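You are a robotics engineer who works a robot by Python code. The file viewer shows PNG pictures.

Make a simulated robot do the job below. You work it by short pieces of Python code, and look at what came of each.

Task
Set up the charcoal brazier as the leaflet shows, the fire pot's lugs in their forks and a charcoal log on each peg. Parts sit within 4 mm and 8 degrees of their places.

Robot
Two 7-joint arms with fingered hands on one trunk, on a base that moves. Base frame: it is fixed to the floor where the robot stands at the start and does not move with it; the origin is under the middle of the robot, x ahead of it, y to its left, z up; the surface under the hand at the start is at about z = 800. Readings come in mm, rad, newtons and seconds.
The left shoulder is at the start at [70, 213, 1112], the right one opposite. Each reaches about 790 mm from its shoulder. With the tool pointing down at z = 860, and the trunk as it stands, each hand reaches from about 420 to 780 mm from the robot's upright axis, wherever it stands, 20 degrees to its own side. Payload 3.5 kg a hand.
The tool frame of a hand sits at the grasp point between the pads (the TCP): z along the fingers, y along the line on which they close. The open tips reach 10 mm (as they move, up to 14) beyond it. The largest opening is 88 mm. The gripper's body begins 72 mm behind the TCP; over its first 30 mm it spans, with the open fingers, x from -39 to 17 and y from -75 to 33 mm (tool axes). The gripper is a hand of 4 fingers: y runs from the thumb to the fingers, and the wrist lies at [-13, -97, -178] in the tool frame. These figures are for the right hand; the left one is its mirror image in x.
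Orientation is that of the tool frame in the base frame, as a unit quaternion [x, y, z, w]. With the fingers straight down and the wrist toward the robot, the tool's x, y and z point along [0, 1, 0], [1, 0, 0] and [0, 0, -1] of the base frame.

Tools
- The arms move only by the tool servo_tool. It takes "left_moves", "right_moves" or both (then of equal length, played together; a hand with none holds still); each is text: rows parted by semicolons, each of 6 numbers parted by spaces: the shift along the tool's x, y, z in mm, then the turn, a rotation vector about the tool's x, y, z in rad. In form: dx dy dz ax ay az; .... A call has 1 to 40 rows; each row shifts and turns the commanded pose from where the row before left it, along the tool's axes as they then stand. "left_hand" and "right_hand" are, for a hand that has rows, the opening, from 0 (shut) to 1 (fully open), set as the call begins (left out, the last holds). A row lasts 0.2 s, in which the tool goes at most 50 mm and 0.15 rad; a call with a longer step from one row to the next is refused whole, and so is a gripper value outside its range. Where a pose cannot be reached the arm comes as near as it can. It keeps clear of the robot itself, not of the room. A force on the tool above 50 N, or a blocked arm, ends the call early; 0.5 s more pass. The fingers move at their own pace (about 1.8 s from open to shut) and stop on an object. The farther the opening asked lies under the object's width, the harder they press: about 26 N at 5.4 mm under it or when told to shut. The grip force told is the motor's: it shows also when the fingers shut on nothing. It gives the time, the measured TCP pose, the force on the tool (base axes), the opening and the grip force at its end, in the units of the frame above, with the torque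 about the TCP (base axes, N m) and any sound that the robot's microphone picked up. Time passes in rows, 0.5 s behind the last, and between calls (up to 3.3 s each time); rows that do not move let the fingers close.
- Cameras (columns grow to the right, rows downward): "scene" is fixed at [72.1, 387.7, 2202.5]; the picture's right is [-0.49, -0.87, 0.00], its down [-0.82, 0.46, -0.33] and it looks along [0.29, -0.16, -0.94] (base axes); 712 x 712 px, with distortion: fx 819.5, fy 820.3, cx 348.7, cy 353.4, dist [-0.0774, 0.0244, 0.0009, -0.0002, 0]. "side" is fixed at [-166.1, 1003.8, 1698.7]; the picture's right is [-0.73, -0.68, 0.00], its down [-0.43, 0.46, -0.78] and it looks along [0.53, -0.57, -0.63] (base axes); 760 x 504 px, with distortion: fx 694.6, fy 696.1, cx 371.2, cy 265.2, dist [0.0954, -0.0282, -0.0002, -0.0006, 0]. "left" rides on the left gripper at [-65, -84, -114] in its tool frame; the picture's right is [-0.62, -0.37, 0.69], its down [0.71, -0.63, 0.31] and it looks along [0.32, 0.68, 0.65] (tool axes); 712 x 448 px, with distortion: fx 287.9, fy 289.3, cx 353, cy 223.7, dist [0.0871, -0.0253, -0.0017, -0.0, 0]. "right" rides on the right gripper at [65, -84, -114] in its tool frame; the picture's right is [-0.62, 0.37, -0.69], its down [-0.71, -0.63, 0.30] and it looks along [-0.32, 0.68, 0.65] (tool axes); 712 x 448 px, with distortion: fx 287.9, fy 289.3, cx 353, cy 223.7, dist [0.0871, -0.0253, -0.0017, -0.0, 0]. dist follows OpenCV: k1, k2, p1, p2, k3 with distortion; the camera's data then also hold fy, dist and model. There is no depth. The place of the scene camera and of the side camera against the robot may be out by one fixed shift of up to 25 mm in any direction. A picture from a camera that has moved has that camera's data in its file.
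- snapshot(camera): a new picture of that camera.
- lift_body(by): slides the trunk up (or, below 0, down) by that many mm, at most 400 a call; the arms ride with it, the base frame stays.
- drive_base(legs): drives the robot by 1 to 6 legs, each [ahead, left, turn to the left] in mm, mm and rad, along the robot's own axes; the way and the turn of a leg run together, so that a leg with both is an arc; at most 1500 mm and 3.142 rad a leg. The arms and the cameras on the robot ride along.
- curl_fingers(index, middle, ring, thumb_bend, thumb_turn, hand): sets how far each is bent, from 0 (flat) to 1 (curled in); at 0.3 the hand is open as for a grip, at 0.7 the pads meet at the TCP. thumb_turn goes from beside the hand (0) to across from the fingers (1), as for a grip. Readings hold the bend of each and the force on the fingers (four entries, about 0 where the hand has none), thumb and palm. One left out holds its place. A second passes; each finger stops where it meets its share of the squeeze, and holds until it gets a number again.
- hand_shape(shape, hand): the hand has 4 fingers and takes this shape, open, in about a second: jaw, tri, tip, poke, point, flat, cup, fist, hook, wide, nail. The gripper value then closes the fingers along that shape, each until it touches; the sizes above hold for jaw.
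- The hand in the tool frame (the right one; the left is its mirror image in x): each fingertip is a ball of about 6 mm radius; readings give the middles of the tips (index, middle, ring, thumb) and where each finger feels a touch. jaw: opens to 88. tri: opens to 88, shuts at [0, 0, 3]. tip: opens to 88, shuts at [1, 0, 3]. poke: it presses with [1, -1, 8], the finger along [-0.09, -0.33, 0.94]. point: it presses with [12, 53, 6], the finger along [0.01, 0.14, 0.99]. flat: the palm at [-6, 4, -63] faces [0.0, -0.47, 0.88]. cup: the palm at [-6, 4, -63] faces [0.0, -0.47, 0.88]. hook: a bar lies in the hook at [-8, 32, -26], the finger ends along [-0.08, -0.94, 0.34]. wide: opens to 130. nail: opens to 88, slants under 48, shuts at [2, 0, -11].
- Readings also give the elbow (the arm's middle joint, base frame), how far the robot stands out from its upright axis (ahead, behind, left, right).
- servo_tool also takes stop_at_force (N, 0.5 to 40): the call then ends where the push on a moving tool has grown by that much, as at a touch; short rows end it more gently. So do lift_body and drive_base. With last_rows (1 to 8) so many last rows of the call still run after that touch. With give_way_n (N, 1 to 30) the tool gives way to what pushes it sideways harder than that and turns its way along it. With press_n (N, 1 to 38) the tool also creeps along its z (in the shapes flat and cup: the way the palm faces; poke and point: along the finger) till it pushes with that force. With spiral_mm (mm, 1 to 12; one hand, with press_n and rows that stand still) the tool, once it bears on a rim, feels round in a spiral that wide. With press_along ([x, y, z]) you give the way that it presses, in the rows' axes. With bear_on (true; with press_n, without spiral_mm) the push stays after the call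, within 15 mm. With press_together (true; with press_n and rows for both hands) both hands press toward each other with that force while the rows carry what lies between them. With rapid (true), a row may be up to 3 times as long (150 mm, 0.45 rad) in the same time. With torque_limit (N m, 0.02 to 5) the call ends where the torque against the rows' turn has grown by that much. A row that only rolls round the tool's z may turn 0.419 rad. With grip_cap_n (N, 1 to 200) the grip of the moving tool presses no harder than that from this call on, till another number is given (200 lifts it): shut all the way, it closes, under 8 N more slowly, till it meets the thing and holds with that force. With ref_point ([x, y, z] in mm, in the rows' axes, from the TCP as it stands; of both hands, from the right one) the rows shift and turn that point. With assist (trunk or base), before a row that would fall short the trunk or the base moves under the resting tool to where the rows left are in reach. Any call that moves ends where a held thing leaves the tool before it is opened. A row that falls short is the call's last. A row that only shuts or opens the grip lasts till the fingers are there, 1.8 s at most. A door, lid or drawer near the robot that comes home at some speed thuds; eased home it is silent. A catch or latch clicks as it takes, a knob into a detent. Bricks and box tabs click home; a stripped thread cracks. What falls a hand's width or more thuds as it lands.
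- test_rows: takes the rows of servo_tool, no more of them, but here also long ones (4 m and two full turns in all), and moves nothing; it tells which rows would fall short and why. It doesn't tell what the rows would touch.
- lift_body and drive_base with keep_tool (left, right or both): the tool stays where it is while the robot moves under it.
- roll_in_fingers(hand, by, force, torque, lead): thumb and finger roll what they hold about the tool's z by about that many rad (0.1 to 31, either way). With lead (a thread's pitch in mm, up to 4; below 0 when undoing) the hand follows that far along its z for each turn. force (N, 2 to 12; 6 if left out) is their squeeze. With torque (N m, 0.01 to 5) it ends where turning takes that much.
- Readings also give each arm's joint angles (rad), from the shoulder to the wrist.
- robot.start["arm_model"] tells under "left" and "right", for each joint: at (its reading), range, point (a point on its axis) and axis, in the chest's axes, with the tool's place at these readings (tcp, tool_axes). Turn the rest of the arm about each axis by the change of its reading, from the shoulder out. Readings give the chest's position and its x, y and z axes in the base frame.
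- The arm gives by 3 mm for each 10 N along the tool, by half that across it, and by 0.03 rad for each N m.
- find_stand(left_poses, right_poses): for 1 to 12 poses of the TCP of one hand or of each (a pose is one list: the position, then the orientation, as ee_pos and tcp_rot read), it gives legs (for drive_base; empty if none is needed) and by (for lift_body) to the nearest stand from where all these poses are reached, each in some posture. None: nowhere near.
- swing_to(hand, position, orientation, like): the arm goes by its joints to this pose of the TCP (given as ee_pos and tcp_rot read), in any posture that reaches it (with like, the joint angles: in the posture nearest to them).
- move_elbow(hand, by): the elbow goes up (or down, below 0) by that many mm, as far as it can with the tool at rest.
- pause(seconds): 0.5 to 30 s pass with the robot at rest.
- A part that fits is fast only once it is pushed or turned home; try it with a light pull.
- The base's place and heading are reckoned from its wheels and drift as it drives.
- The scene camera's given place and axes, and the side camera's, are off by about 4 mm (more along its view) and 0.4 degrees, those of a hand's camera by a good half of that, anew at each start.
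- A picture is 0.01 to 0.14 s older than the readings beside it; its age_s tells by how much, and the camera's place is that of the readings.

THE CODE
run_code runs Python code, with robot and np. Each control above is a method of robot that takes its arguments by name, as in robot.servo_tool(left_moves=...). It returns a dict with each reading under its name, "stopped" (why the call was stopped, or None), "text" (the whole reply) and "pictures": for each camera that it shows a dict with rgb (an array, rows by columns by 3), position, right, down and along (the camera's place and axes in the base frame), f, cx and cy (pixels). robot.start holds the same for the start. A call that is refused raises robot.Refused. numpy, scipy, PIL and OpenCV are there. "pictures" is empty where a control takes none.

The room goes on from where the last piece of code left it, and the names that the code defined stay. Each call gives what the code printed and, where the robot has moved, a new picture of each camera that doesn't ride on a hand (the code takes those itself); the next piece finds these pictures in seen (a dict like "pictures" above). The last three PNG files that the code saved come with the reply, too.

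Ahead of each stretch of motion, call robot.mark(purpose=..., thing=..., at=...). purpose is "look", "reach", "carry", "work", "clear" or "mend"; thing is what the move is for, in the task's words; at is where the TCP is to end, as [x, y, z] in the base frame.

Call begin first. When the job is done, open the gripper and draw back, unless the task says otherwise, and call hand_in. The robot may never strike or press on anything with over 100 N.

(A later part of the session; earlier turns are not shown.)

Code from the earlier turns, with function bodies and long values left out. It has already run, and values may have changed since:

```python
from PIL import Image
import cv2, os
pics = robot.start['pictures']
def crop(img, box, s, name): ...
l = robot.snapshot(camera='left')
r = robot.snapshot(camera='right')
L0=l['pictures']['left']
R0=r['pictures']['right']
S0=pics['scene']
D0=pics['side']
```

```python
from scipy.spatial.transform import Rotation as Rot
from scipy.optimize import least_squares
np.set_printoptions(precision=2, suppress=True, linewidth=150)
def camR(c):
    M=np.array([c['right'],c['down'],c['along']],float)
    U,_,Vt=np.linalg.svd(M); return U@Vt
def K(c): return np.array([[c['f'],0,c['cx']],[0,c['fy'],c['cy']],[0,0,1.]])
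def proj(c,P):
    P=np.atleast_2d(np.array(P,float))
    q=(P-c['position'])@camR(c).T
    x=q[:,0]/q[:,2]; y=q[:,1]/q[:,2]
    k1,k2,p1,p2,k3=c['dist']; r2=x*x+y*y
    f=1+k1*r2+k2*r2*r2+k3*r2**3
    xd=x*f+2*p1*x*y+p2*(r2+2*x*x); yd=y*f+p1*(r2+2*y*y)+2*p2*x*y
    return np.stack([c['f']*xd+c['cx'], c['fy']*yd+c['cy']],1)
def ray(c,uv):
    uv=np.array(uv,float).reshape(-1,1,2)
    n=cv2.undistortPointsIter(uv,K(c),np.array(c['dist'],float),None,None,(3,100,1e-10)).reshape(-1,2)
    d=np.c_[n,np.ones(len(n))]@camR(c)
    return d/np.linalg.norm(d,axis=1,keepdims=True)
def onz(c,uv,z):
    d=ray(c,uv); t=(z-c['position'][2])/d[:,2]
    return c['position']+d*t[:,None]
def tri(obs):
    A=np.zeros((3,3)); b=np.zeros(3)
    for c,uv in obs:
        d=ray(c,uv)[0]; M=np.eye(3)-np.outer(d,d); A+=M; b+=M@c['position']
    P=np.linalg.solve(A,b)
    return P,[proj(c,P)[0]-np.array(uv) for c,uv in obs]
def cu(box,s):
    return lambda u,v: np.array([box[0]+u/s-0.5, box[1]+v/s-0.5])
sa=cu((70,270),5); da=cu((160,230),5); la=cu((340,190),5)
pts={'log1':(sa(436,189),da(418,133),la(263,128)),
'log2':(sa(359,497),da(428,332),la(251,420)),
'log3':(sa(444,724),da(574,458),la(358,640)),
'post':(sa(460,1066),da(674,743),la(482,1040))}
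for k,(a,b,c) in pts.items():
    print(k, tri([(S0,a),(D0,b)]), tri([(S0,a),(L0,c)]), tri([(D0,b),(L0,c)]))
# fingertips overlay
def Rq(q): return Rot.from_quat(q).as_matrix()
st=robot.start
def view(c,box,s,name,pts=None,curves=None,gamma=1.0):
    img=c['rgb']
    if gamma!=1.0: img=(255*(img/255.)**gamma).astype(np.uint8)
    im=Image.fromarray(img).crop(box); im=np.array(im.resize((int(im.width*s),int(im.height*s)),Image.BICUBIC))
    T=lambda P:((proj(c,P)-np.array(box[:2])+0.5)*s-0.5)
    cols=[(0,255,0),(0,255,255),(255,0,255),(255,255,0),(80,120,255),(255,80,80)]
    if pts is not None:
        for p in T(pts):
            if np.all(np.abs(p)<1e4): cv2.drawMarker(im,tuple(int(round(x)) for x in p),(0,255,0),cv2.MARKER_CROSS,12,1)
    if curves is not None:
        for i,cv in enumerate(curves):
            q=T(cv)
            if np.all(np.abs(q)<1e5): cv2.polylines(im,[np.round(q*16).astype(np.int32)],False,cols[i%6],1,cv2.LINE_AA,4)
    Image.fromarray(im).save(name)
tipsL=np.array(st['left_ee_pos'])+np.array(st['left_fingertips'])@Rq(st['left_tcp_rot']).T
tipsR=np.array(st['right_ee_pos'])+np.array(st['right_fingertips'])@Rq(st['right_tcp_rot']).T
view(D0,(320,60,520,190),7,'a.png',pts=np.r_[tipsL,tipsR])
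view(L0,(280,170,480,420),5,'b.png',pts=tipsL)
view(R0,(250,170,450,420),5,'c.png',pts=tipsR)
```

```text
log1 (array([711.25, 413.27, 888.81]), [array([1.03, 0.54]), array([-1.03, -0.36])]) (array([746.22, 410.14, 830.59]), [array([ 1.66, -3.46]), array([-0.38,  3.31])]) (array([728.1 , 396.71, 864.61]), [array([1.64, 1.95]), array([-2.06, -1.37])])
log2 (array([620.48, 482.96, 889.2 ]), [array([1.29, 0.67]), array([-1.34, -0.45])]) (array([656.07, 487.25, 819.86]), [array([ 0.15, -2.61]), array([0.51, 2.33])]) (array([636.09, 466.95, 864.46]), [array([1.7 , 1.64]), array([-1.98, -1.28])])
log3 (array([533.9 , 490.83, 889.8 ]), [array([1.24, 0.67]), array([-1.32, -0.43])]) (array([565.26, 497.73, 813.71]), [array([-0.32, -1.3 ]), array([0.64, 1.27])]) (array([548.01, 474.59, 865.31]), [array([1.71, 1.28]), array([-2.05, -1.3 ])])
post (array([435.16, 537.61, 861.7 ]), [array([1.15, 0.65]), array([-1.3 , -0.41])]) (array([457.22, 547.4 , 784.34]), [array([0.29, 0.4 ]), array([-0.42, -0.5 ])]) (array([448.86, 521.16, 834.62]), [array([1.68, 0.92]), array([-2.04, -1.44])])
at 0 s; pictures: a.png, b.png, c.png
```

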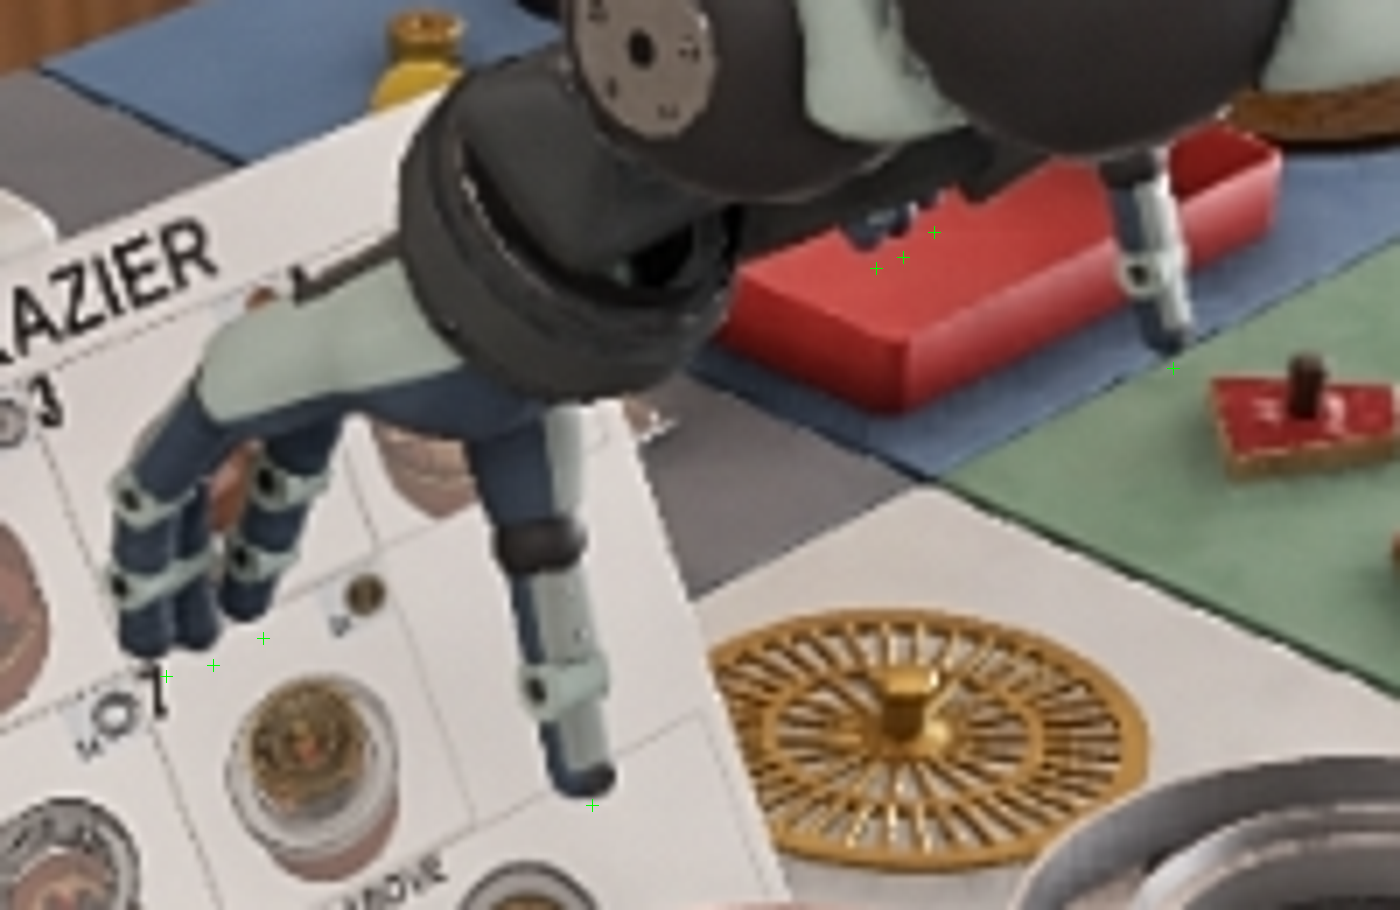

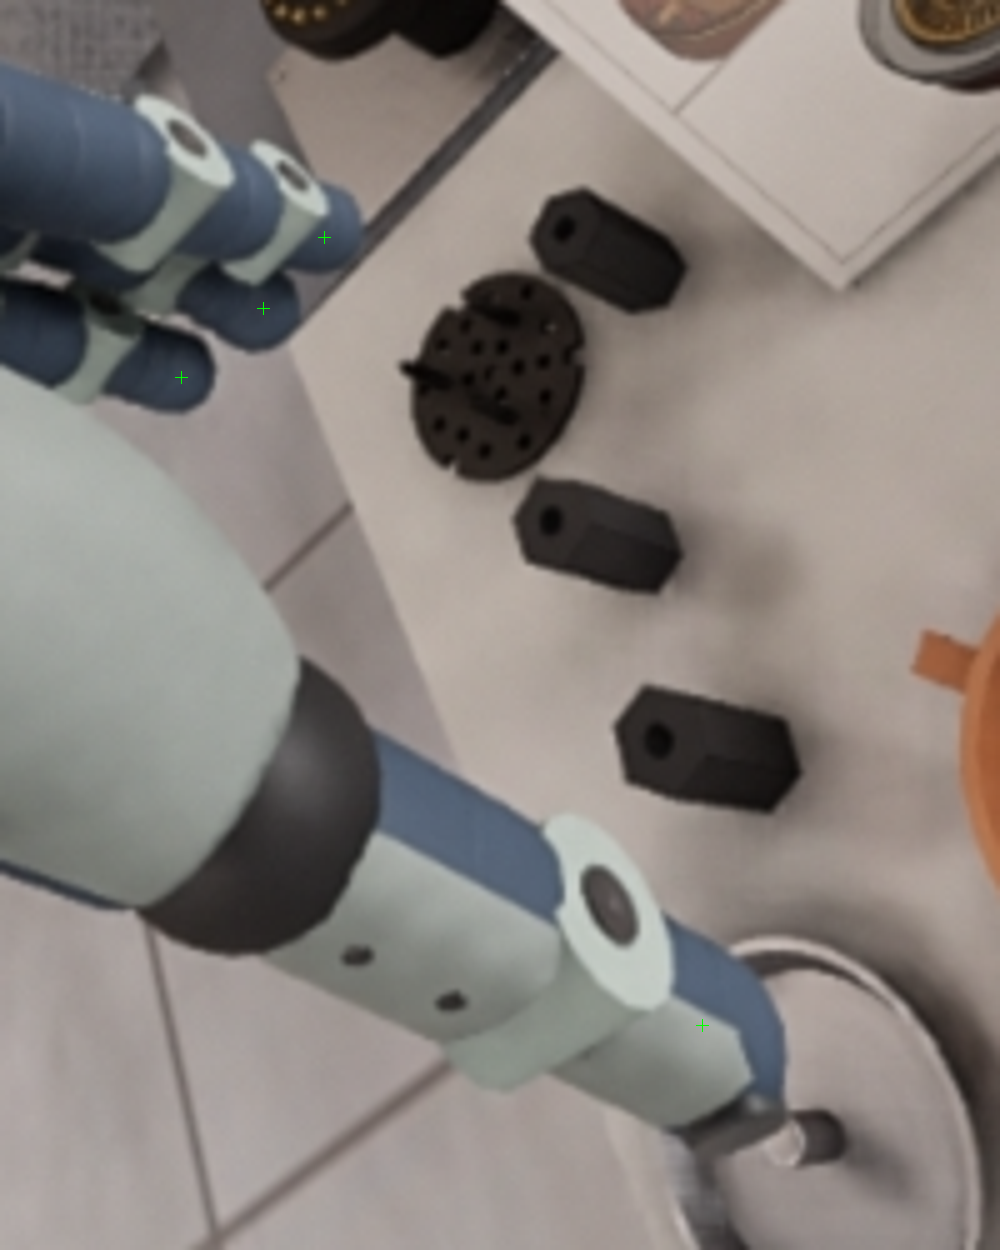

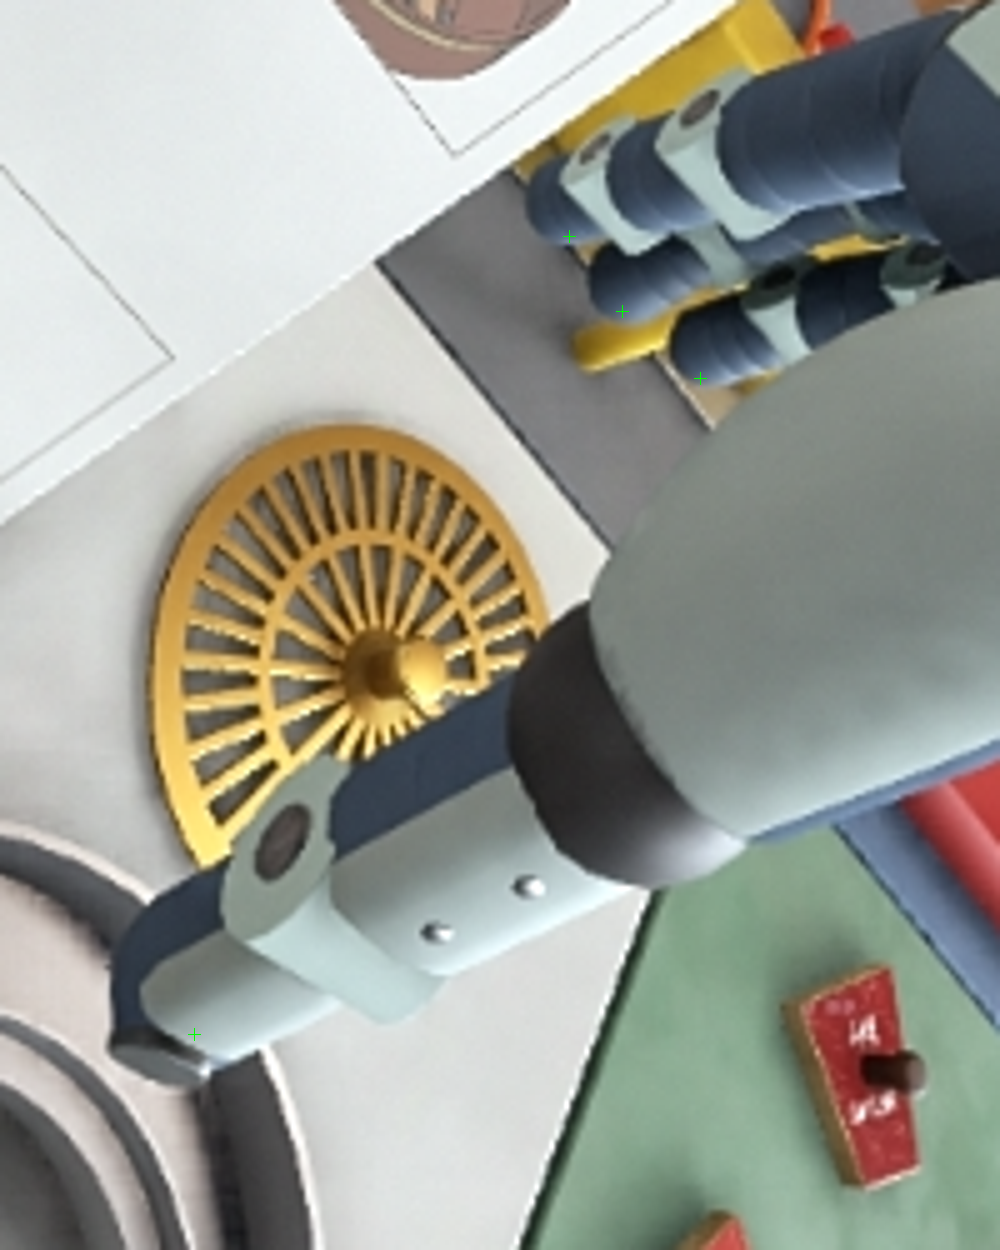

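```python
view(D0,(220,75,450,295),6,'a.png')
view(L0,(310,0,712,240),4,'b.png')
view(R0,(0,0,440,300),3.5,'c.png')
```

```text
at 0 s; pictures: a.png, b.png, c.png
```

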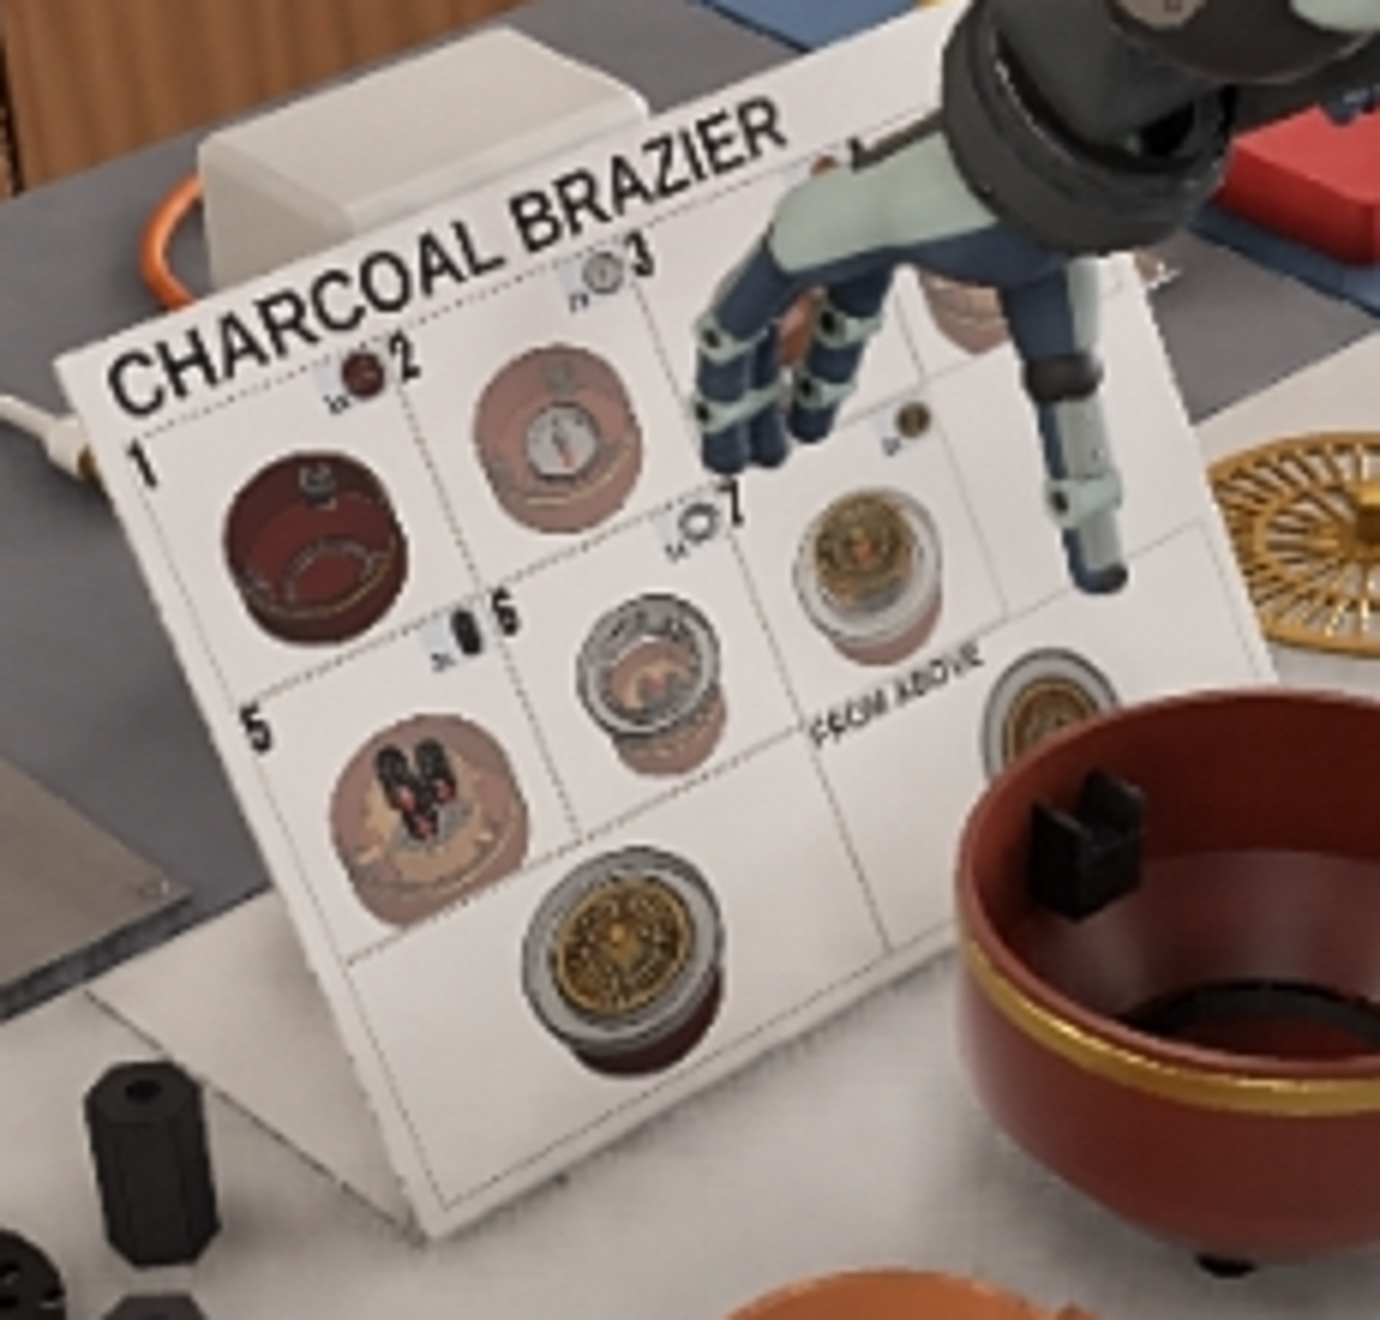

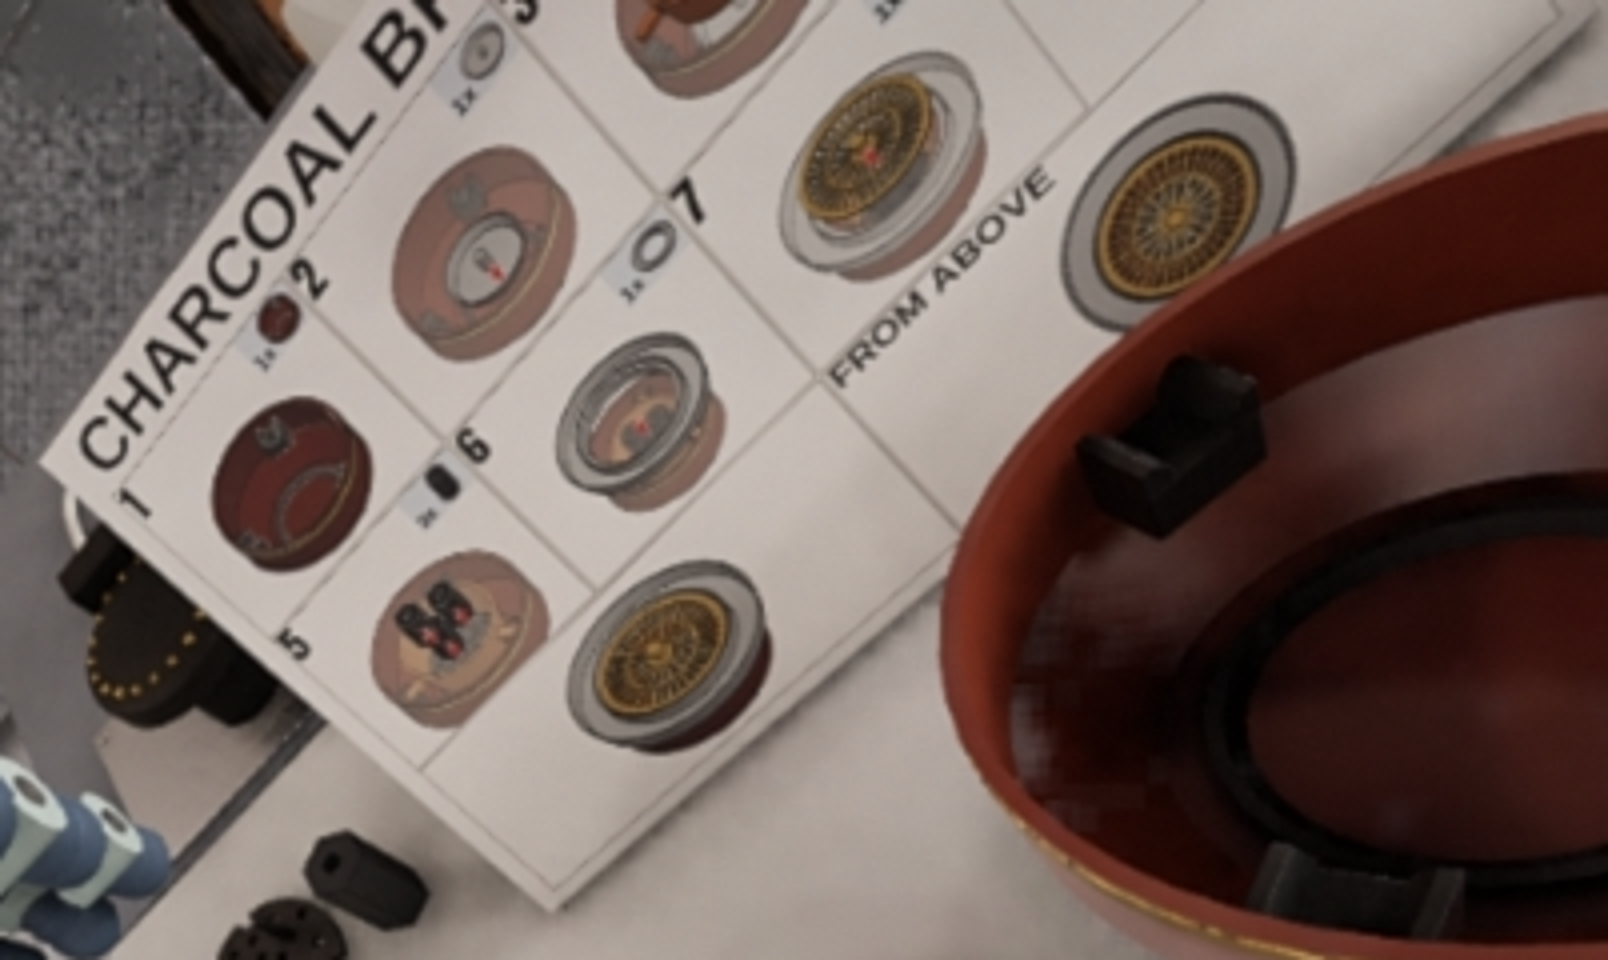

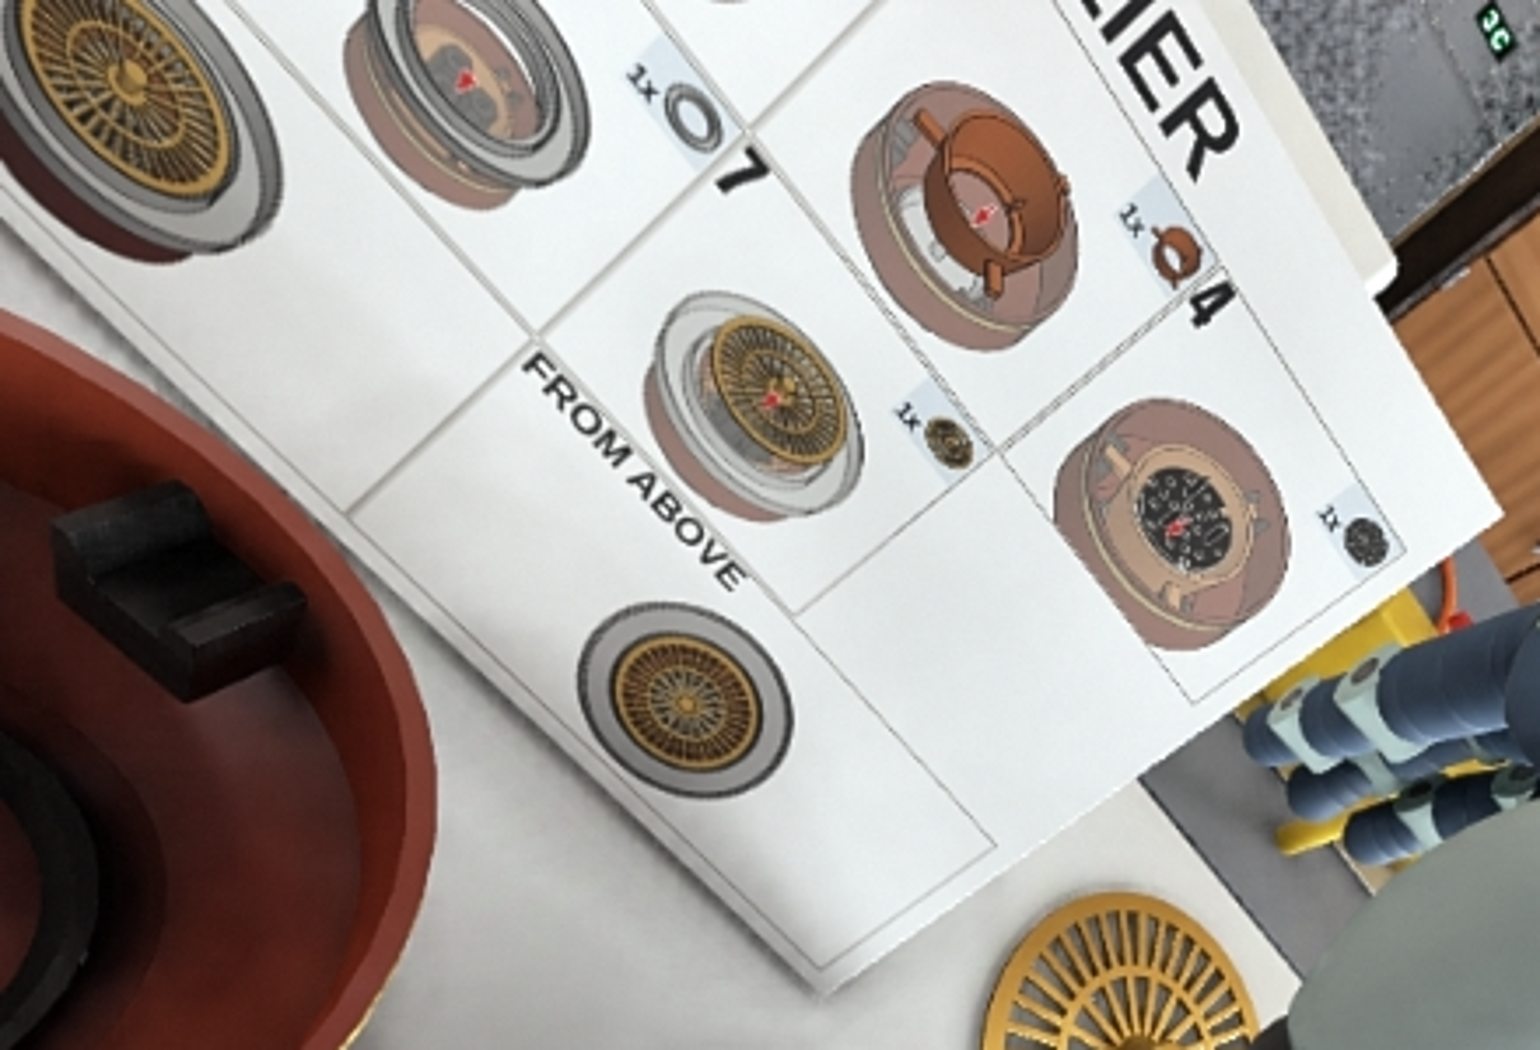

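```python
sl=cu((135,95),4.5); dl=cu((220,75),6); ll=cu((310,0),4); rl=cu((0,0),3.5)
OBS=[]  # (pointname, camkey, cam, uv, sigma)
def add(key,c,f,d,sig=0.4):
    for k,v in d.items(): OBS.append((k,key,c,f(*v),sig))
add('scene',S0,sl,{'TL':(44,463),'TR':(1129,37),'g11':(437,619),'g22':(743,712),'g31':(926,417),'g32':(975,609),'g42':(1204,516),'g43':(1237,689),'g23':(796,875),'g12':(504,803),'g02':(268,907),'g40':(1122,122),'g41':(1163,325),'abv':(1000,707),'hub':(534,880)},0.5)
add('side',D0,dl,{'TL':(53,358),'g11':(487,591),'g22':(803,727),'g32':(1008,613),'g42':(1202,517),'g23':(889,950),'g12':(580,841),'g02':(347,964),'g03':(446,1205),'hub':(620,935)},0.5)
add('left',L0,ll,{'TL':(39,462),'g11':(445,439),'g21':(663,198),'g22':(820,378),'g32':(1088,110),'g12':(597,593),'g02':(421,770),'g03':(555,888),'g43':(1559,14),'abv':(1177,217),'hub':(660,652)},0.5)
add('right',R0,rl,{'TR':(1503,514),'g21':(749,133),'g22':(536,337),'g31':(1000,452),'g32':(796,614),'g42':(996,846),'g43':(820,968),'g23':(351,514),'g40':(1406,551),'g41':(1194,703),'abv':(686,703),'hub':(127,78)},0.5)
for k,(a,b,c) in pts.items():
    OBS+= [(k,'scene',S0,a,0.3),(k,'side',D0,b,0.3),(k,'left',L0,c,0.3 if k!='post' else 0.8)]
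OBS+= [('knob','side',D0,cu((360,130),6)(540,163),0.5),('knob','right',R0,cu((250,170),5)(420,668),0.7)]
FIX={}
df=cu((320,60),7)
for i,uv in enumerate([(243,594),(194,624),(146,631),(580,770)]):
    FIX['tl%d'%i]=tipsL[i]; OBS.append(('tl%d'%i,'side',D0,df(*uv),1.0))
FIX['tr3']=tipsR[3]; OBS.append(('tr3','side',D0,df(1167,332),1.0))
CK=['scene','side','left','right']
def corr(c,key,x):
    i=CK.index(key); p=x[3+6*i:9+6*i]
    R=camR(c); d=dict(c)
    d['position']=np.array(c['position'])+p[:3]@R+(x[:3] if i<2 else 0)
    R2=Rot.from_rotvec(p[3:]/1000).as_matrix()@R
    d['right'],d['down'],d['along']=R2
    return d
def bundle(OBS,FIX,x0=None,extra=None,verbose=True):
    names=sorted({o[0] for o in OBS if o[0] not in FIX})
    x=np.zeros(27) if x0 is None else x0
    P0=[tri([(corr(o[2],o[1],x),o[3]) for o in OBS if o[0]==n])[0] for n in names]
    def res(v,ret=False):
        x=v[:27]; P=dict(zip(names,v[27:].reshape(-1,3))); P.update(FIX)
        cache={}; r=[]
        for n,key,c,uv,s in OBS:
            if id(c) not in cache: cache[id(c)]=corr(c,key,x)
            r.append((proj(cache[id(c)],P[n])[0]-uv)/s)
        if ret: return P,r
        pr=[x[:3]/13]
        for i in range(4):
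            p=x[3+6*i:9+6*i]; k=1 if i<2 else 0.55
            pr+=[p[:3]/(k*np.array([2.3,2.3,4])),p[3:]/(k*4.5)]
        e=[] if extra is None else [np.array(extra(P),float)]
        return np.concatenate(r+pr+e)
    sol=least_squares(res,np.r_[x,np.ravel(P0)],loss='soft_l1',f_scale=2)
    P,r=res(sol.x,True)
    if verbose:
        print('shift',sol.x[:3]); print(sol.x[3:27].reshape(4,6))
        for o,rr in zip(OBS,r):
            if np.linalg.norm(rr)>2: print(' big',o[0],o[1],rr*o[4])
        print('rms',np.sqrt(np.mean(np.square(r))))
    return sol.x[:27],P
X,P=bundle(OBS,FIX)
for k,v in P.items(): print(k,v)
```

```text
shift [  5.61 -11.75 -16.31]
[[ 0.91 -0.57  4.36 -3.94 -2.65  3.37]
 [-0.45  0.07 -3.26  0.92  0.61 -3.94]
 [-0.84 -0.52  0.41 -1.18  0.91  2.18]
 [-1.    2.58 -1.31  1.54  1.28  2.73]]
rms 0.404100838237507
TL [ 804.98  333.29 1067.01]
TR [ 777.69  -84.38 1065.97]
abv [655.69  33.26 849.21]
g02 [699.71 329.86 889.81]
g03 [657.17 332.85 815.32]
g11 [737.56 227.84 966.96]
g12 [695.58 231.24 888.88]
g21 [730.95 127.88 965.63]
g22 [687.29 131.47 889.4 ]
g23 [645.44 133.82 815.61]
g31 [727.04  27.93 964.84]
g32 [681.59  31.91 890.9 ]
g40 [ 762.5  -74.4 1039.7]
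g41 [717.79 -70.55 967.32]
g42 [673.91 -68.35 889.58]
g43 [631.03 -64.3  816.95]
hub [674.77 232.43 859.7 ]
knob [ 696.45 -209.94  830.26]
log1 [725.23 395.83 863.49]
log2 [634.19 465.87 862.98]
log3 [547.08 473.7  863.01]
post [448.31 520.38 832.44]
tl0 [ 485.19  331.8  1165.96]
tl1 [ 486.99  345.8  1164.66]
tl2 [ 487.    360.2  1167.86]
tl3 [ 386.7   336.5  1167.14]
tr3 [ 508.3   -54.1  1079.27]
at 0 s; pictures: none, as the robot has not moved
```

```python
S=corr(S0,'scene',X); D=corr(D0,'side',X); L=corr(L0,'left',X); Rr=corr(R0,'right',X)
def circ(x,y,z,r,n=90,a0=0,a1=360):
    t=np.radians(np.linspace(a0,a1,n)); return np.c_[x+r*np.cos(t),y+r*np.sin(t),np.full(n,z)]
def fitcirc(obs,init,fix={}):
    # obs: list (cam, uvs)
    free=[i for i in range(4) if i not in fix]
    def full(v):
        p=np.array(init,float); p[free]=v
        for i in fix: p[i]=fix[i]
        return p
    def res(v):
        p=full(v); r=[]
        for c,uv in obs:
            Q=onz(c,uv,p[2]); d=Q[:,:2]-p[:2]; n=np.linalg.norm(d,axis=1,keepdims=True)
            u=d/n; C=np.c_[p[:2]+u*p[3],np.full(len(d),p[2])]
            t=proj(c,C+np.c_[-u[:,1],u[:,0],0*n]*0.1)-proj(c,C); t/=np.linalg.norm(t,axis=1,keepdims=True)
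            e=np.array(uv)-proj(c,C); r.append(e[:,0]*t[:,1]-e[:,1]*t[:,0])
        return np.concatenate(r)
    s=least_squares(res,np.array(init,float)[free],loss='soft_l1',f_scale=0.5)
    return full(s.x),np.sqrt(np.mean(res(s.x)**2))
sb=cu((285,140),4.5); db=cu((360,130),6); l2=cu((0,0),2); 
M=lambda f,l:np.array([f(*p) for p in l])
bowl,e=fitcirc([(S,M(sb,[(68,900),(345,622),(636,900),(350,1153),(150,700),(540,692)])),(D,M(db,[(118,550),(430,358),(782,560),(470,746),(200,416),(660,408)])),
  (L,M(ll,[(941,630),(1000,474),(1200,285),(1400,171),(1600,112)])),(Rr,M(rl,[(437,800),(400,654),(300,508),(150,392),(0,307)]))],[520,120,920,100])
print('bowl',bowl,e)
pot,e=fitcirc([(D,M(da,[(853,410),(1040,283),(1230,410),(1040,544),(920,316),(1160,315)])),(L,M(la,[(662,640),(920,406),(1306,770),(1060,1000),(760,458),(1100,452),(1230,558),(1250,916),(850,930),(720,806)]))],[450,350,860,60])
print('pot',pot,e)
pan,e=fitcirc([(S,M(sa,[(315,1085),(475,918),(624,1065),(460,1227)])),(D,M(da,[(514,775),(680,648),(837,770),(680,900)])),(L,M(la,[(490,836),(682,1090),(560,1258),(620,920)]))],[448,520,820,55])
print('pan',pan,e)
ring,e=fitcirc([(S,M(sb,[(676,680),(960,393),(1317,710),(1020,986),(760,478),(757,870),(1230,905)])),(D,M(db,[(620,385),(920,226),(1340,450),(1020,620),(1200,282)])),(Rr,M(l2,[(460,662),(300,712),(105,890),(632,860),(540,684)]))],[470,-170,840,125])
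print('ring',ring,e)
ringi,e=fitcirc([(S,M(sb,[(770,680),(985,474),(1226,700),(1000,894)])),(D,M(db,[(720,410),(950,266),(1240,430),(1000,552)])),(Rr,M(l2,[(450,737),(300,800),(582,860),(225,892)]))],[470,-170,840,90])
print('ringi',ringi,e)
grill,e=fitcirc([(S,M(sb,[(578,225),(770,54),(790,404),(640,108),(640,345)])),(D,M(db,[(520,100),(747,215),(540,325)])),(Rr,M(cu((250,170),5),[(340,424),(150,700),(200,520),(490,510),(196,860)]))],[696,-210,805,80])
print('grill',grill,e)
grate,e=fitcirc([(S,M(sa,[(106,315),(250,180),(373,290),(230,428)])),(D,M(da,[(94,340),(270,241),(355,310)])),(L,M(la,[(210,173),(112,305),(285,245)]))],[720,470,805,50])
print('grate',grate,e)
cs=[circ(*c) for c in (bowl,pot,pan,ring,ringi,grill,grate)]
view(S,(70,130,600,540),3,'a.png',curves=cs)
view(D,(160,130,600,430),3.5,'b.png',curves=cs)
view(L,(340,0,712,448),3,'c.png',curves=[circ(*c) for c in (bowl,pot,pan,grate)])
```

```text
bowl [487.88 116.56 917.67 104.49] 0.6013892262276249
pot [447.38 345.17 859.55  65.95] 0.6085158356757874
pan [449.06 519.96 818.88  52.48] 0.2960164932811198
ring [ 464.91 -168.3   835.7   128.64] 0.34323069429743086
ringi [ 464.55 -168.03  838.38   91.91] 0.9815126193203071
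grill [ 697.74 -212.7   806.52   85.15] 0.685697542327162
grate [746.86 478.32 807.54  48.45] 0.4269444245469627
at 0 s; pictures: a.png, b.png, c.png
```

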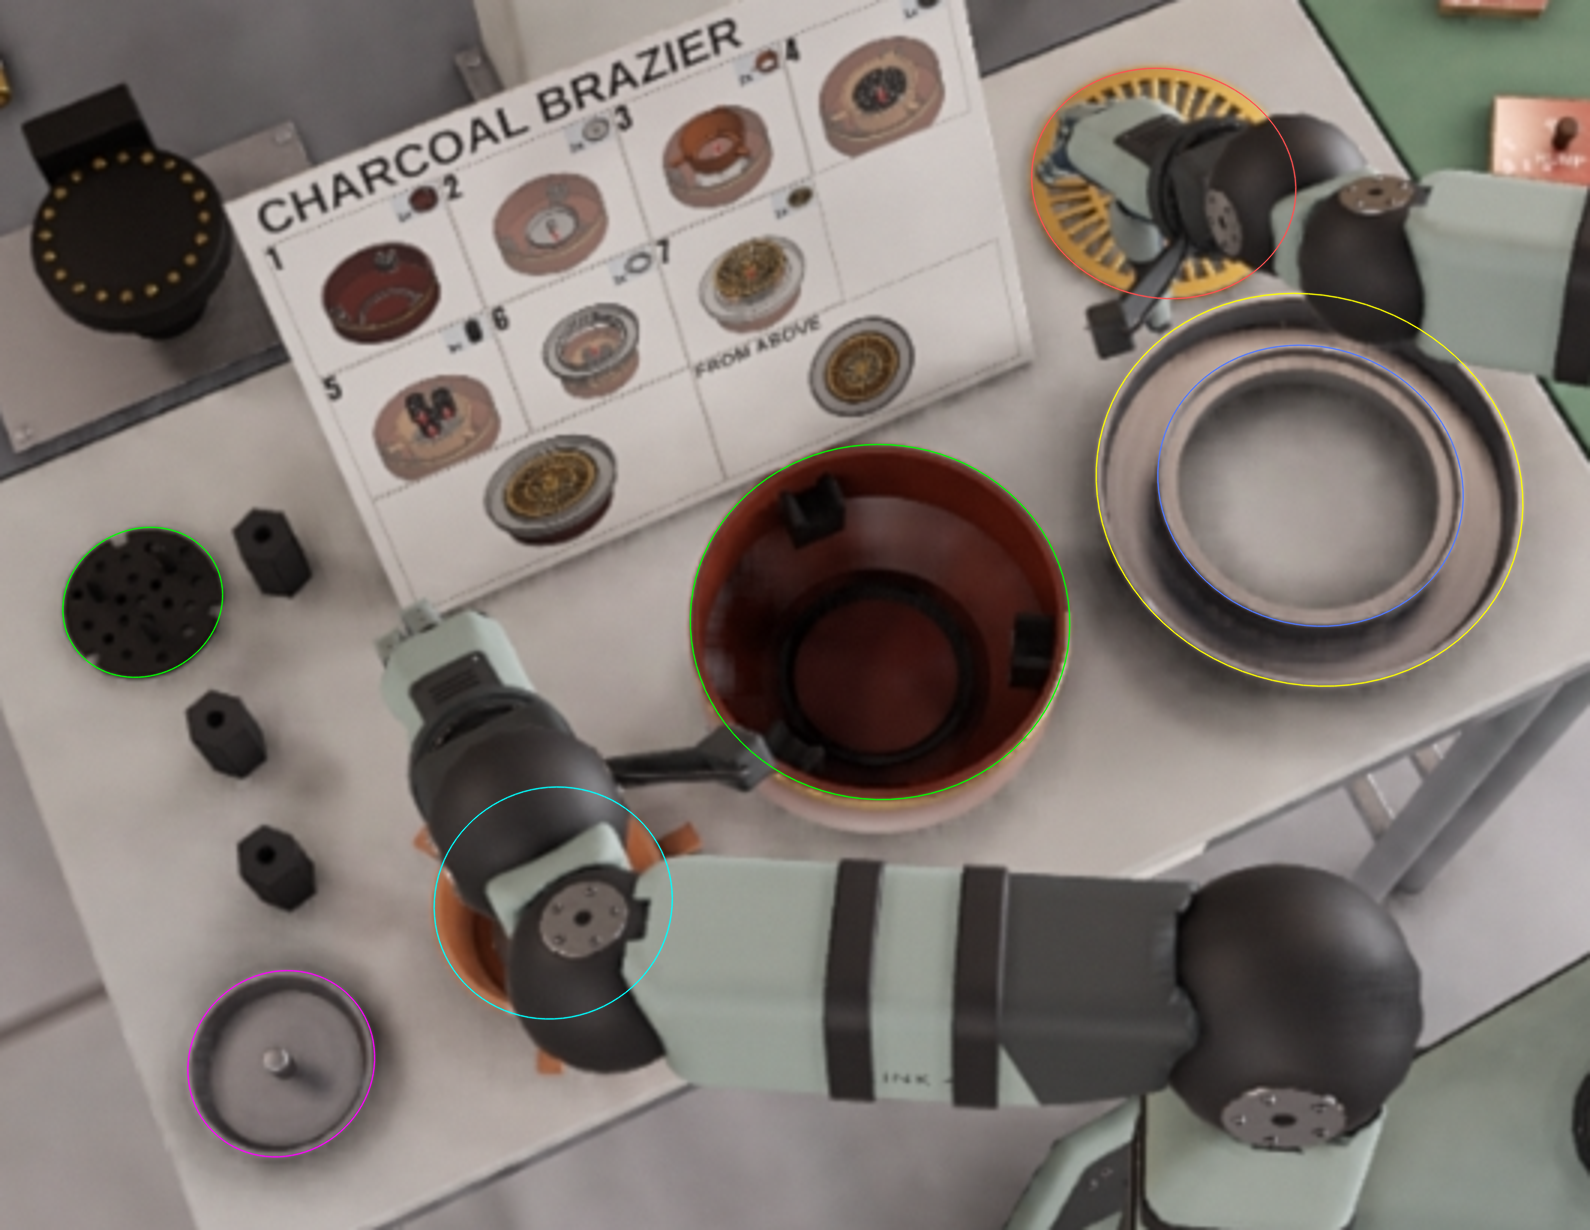

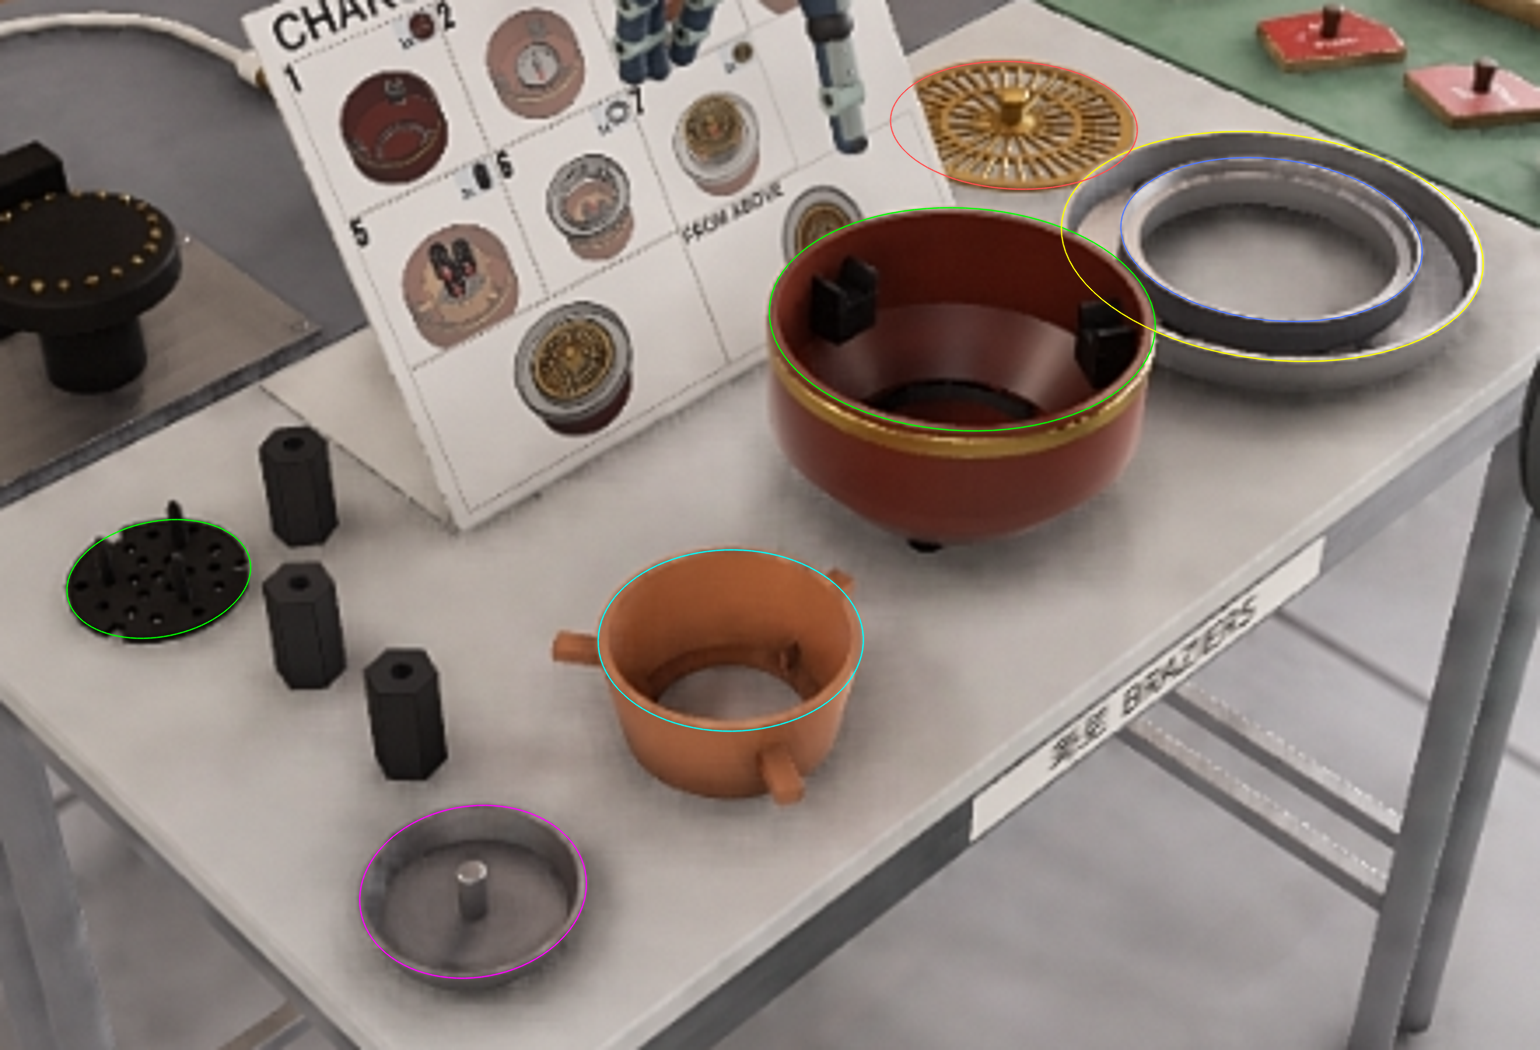

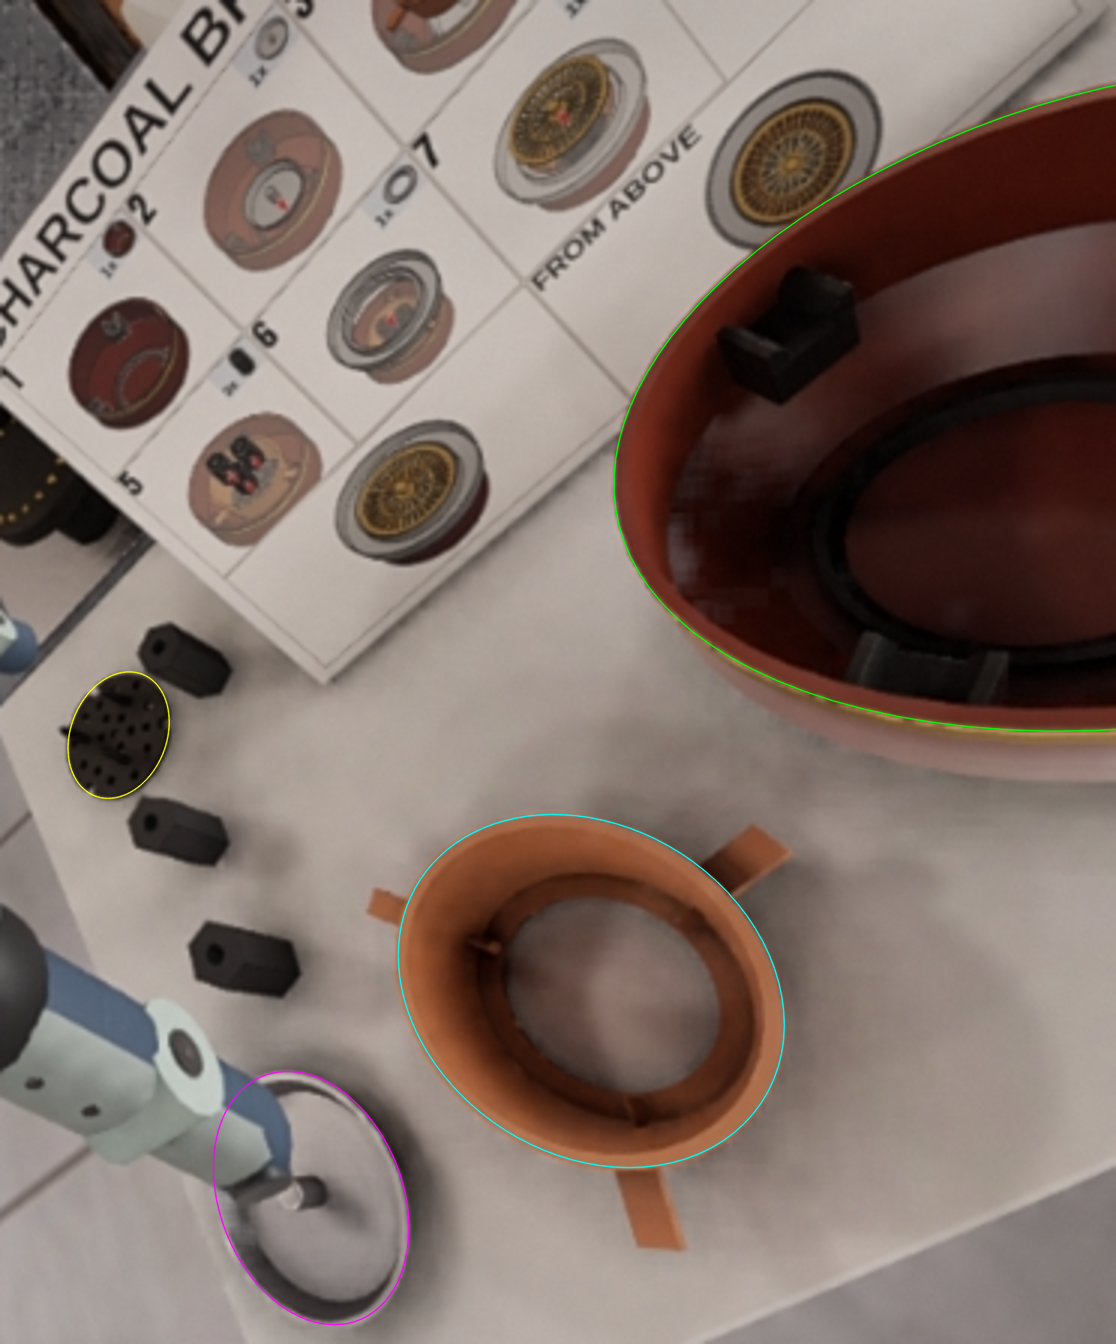

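```python
def ortho(c,cx,cy,z,half,s=5,gamma=1.0,grid=10,marks=None,curves=None,gain=1.0):
    # image up = +x, left = +y
    n=int(2*half*s); j,i=np.meshgrid(np.arange(n),np.arange(n))
    Xw=cx+half-(i+0.5)/s; Yw=cy+half-(j+0.5)/s
    Pw=np.stack([Xw.ravel(),Yw.ravel(),np.full(n*n,z)],1)
    uv=proj(c,Pw).reshape(n,n,2).astype(np.float32)
    q=(Pw-c['position'])@camR(c).T
    bad=((q[:,2]<=0)|(np.hypot(q[:,0],q[:,1])>1.6*q[:,2])).reshape(n,n); uv[bad]=-100
    img=np.clip(255*gain*(c['rgb']/255.)**gamma,0,255).astype(np.uint8)
    im=cv2.remap(img,uv[...,0],uv[...,1],cv2.INTER_CUBIC)
    T=lambda P:np.c_[(cy+half-np.atleast_2d(P)[:,1])*s-0.5,(cx+half-np.atleast_2d(P)[:,0])*s-0.5]
    if grid:
        for gx in np.arange(np.ceil((cx-half)/grid)*grid,cx+half,grid):
            for gy in np.arange(np.ceil((cy-half)/grid)*grid,cy+half,grid):
                p=T([gx,gy])[0]; cv2.circle(im,(int(round(p[0])),int(round(p[1]))),1,(0,200,255),-1)
            p=T([gx,cy+half])[0]
            if int(round(gx))%(2*grid)==0: cv2.putText(im,'%d'%gx,(2,int(p[1])+4),0,0.4,(0,255,255),1)
        for gy in np.arange(np.ceil((cy-half)/grid)*grid,cy+half,grid):
            p=T([cx+half,gy])[0]
            if int(round(gy))%(2*grid)==0: cv2.putText(im,'%d'%gy,(int(p[0])-12,12),0,0.4,(0,255,255),1)
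    if marks is not None:
        for p in T(np.array(marks)): cv2.drawMarker(im,tuple(int(round(x)) for x in p),(0,255,0),cv2.MARKER_CROSS,10,1)
    if curves is not None:
        for cv in curves: cv2.polylines(im,[np.round(T(cv)*16).astype(np.int32)],False,(0,255,0),1,cv2.LINE_AA,4)
    return im
def save(name,*ims,cols=None):
    cols=cols or len(ims); rows=[]
    ims=list(ims)
    while len(ims)%cols: ims.append(np.zeros_like(ims[0]))
    for k in range(0,len(ims),cols): rows.append(np.hstack(ims[k:k+cols]))
    Image.fromarray(np.vstack(rows)).save(name)
save('a.png',*[ortho(c,488,116.5,890,115,3.4,0.5) for c in (S,D,L,Rr)],cols=2)
save('b.png',*[ortho(c,447,345,z,100,4,0.8) for z in (850,808) for c in (D,L)],cols=2)
save('c.png',*[ortho(c,747,478,807,70,5.5,0.45) for c in (S,D,L)],cols=2)
```

```text
at 0 s; pictures: a.png, b.png, c.png
```

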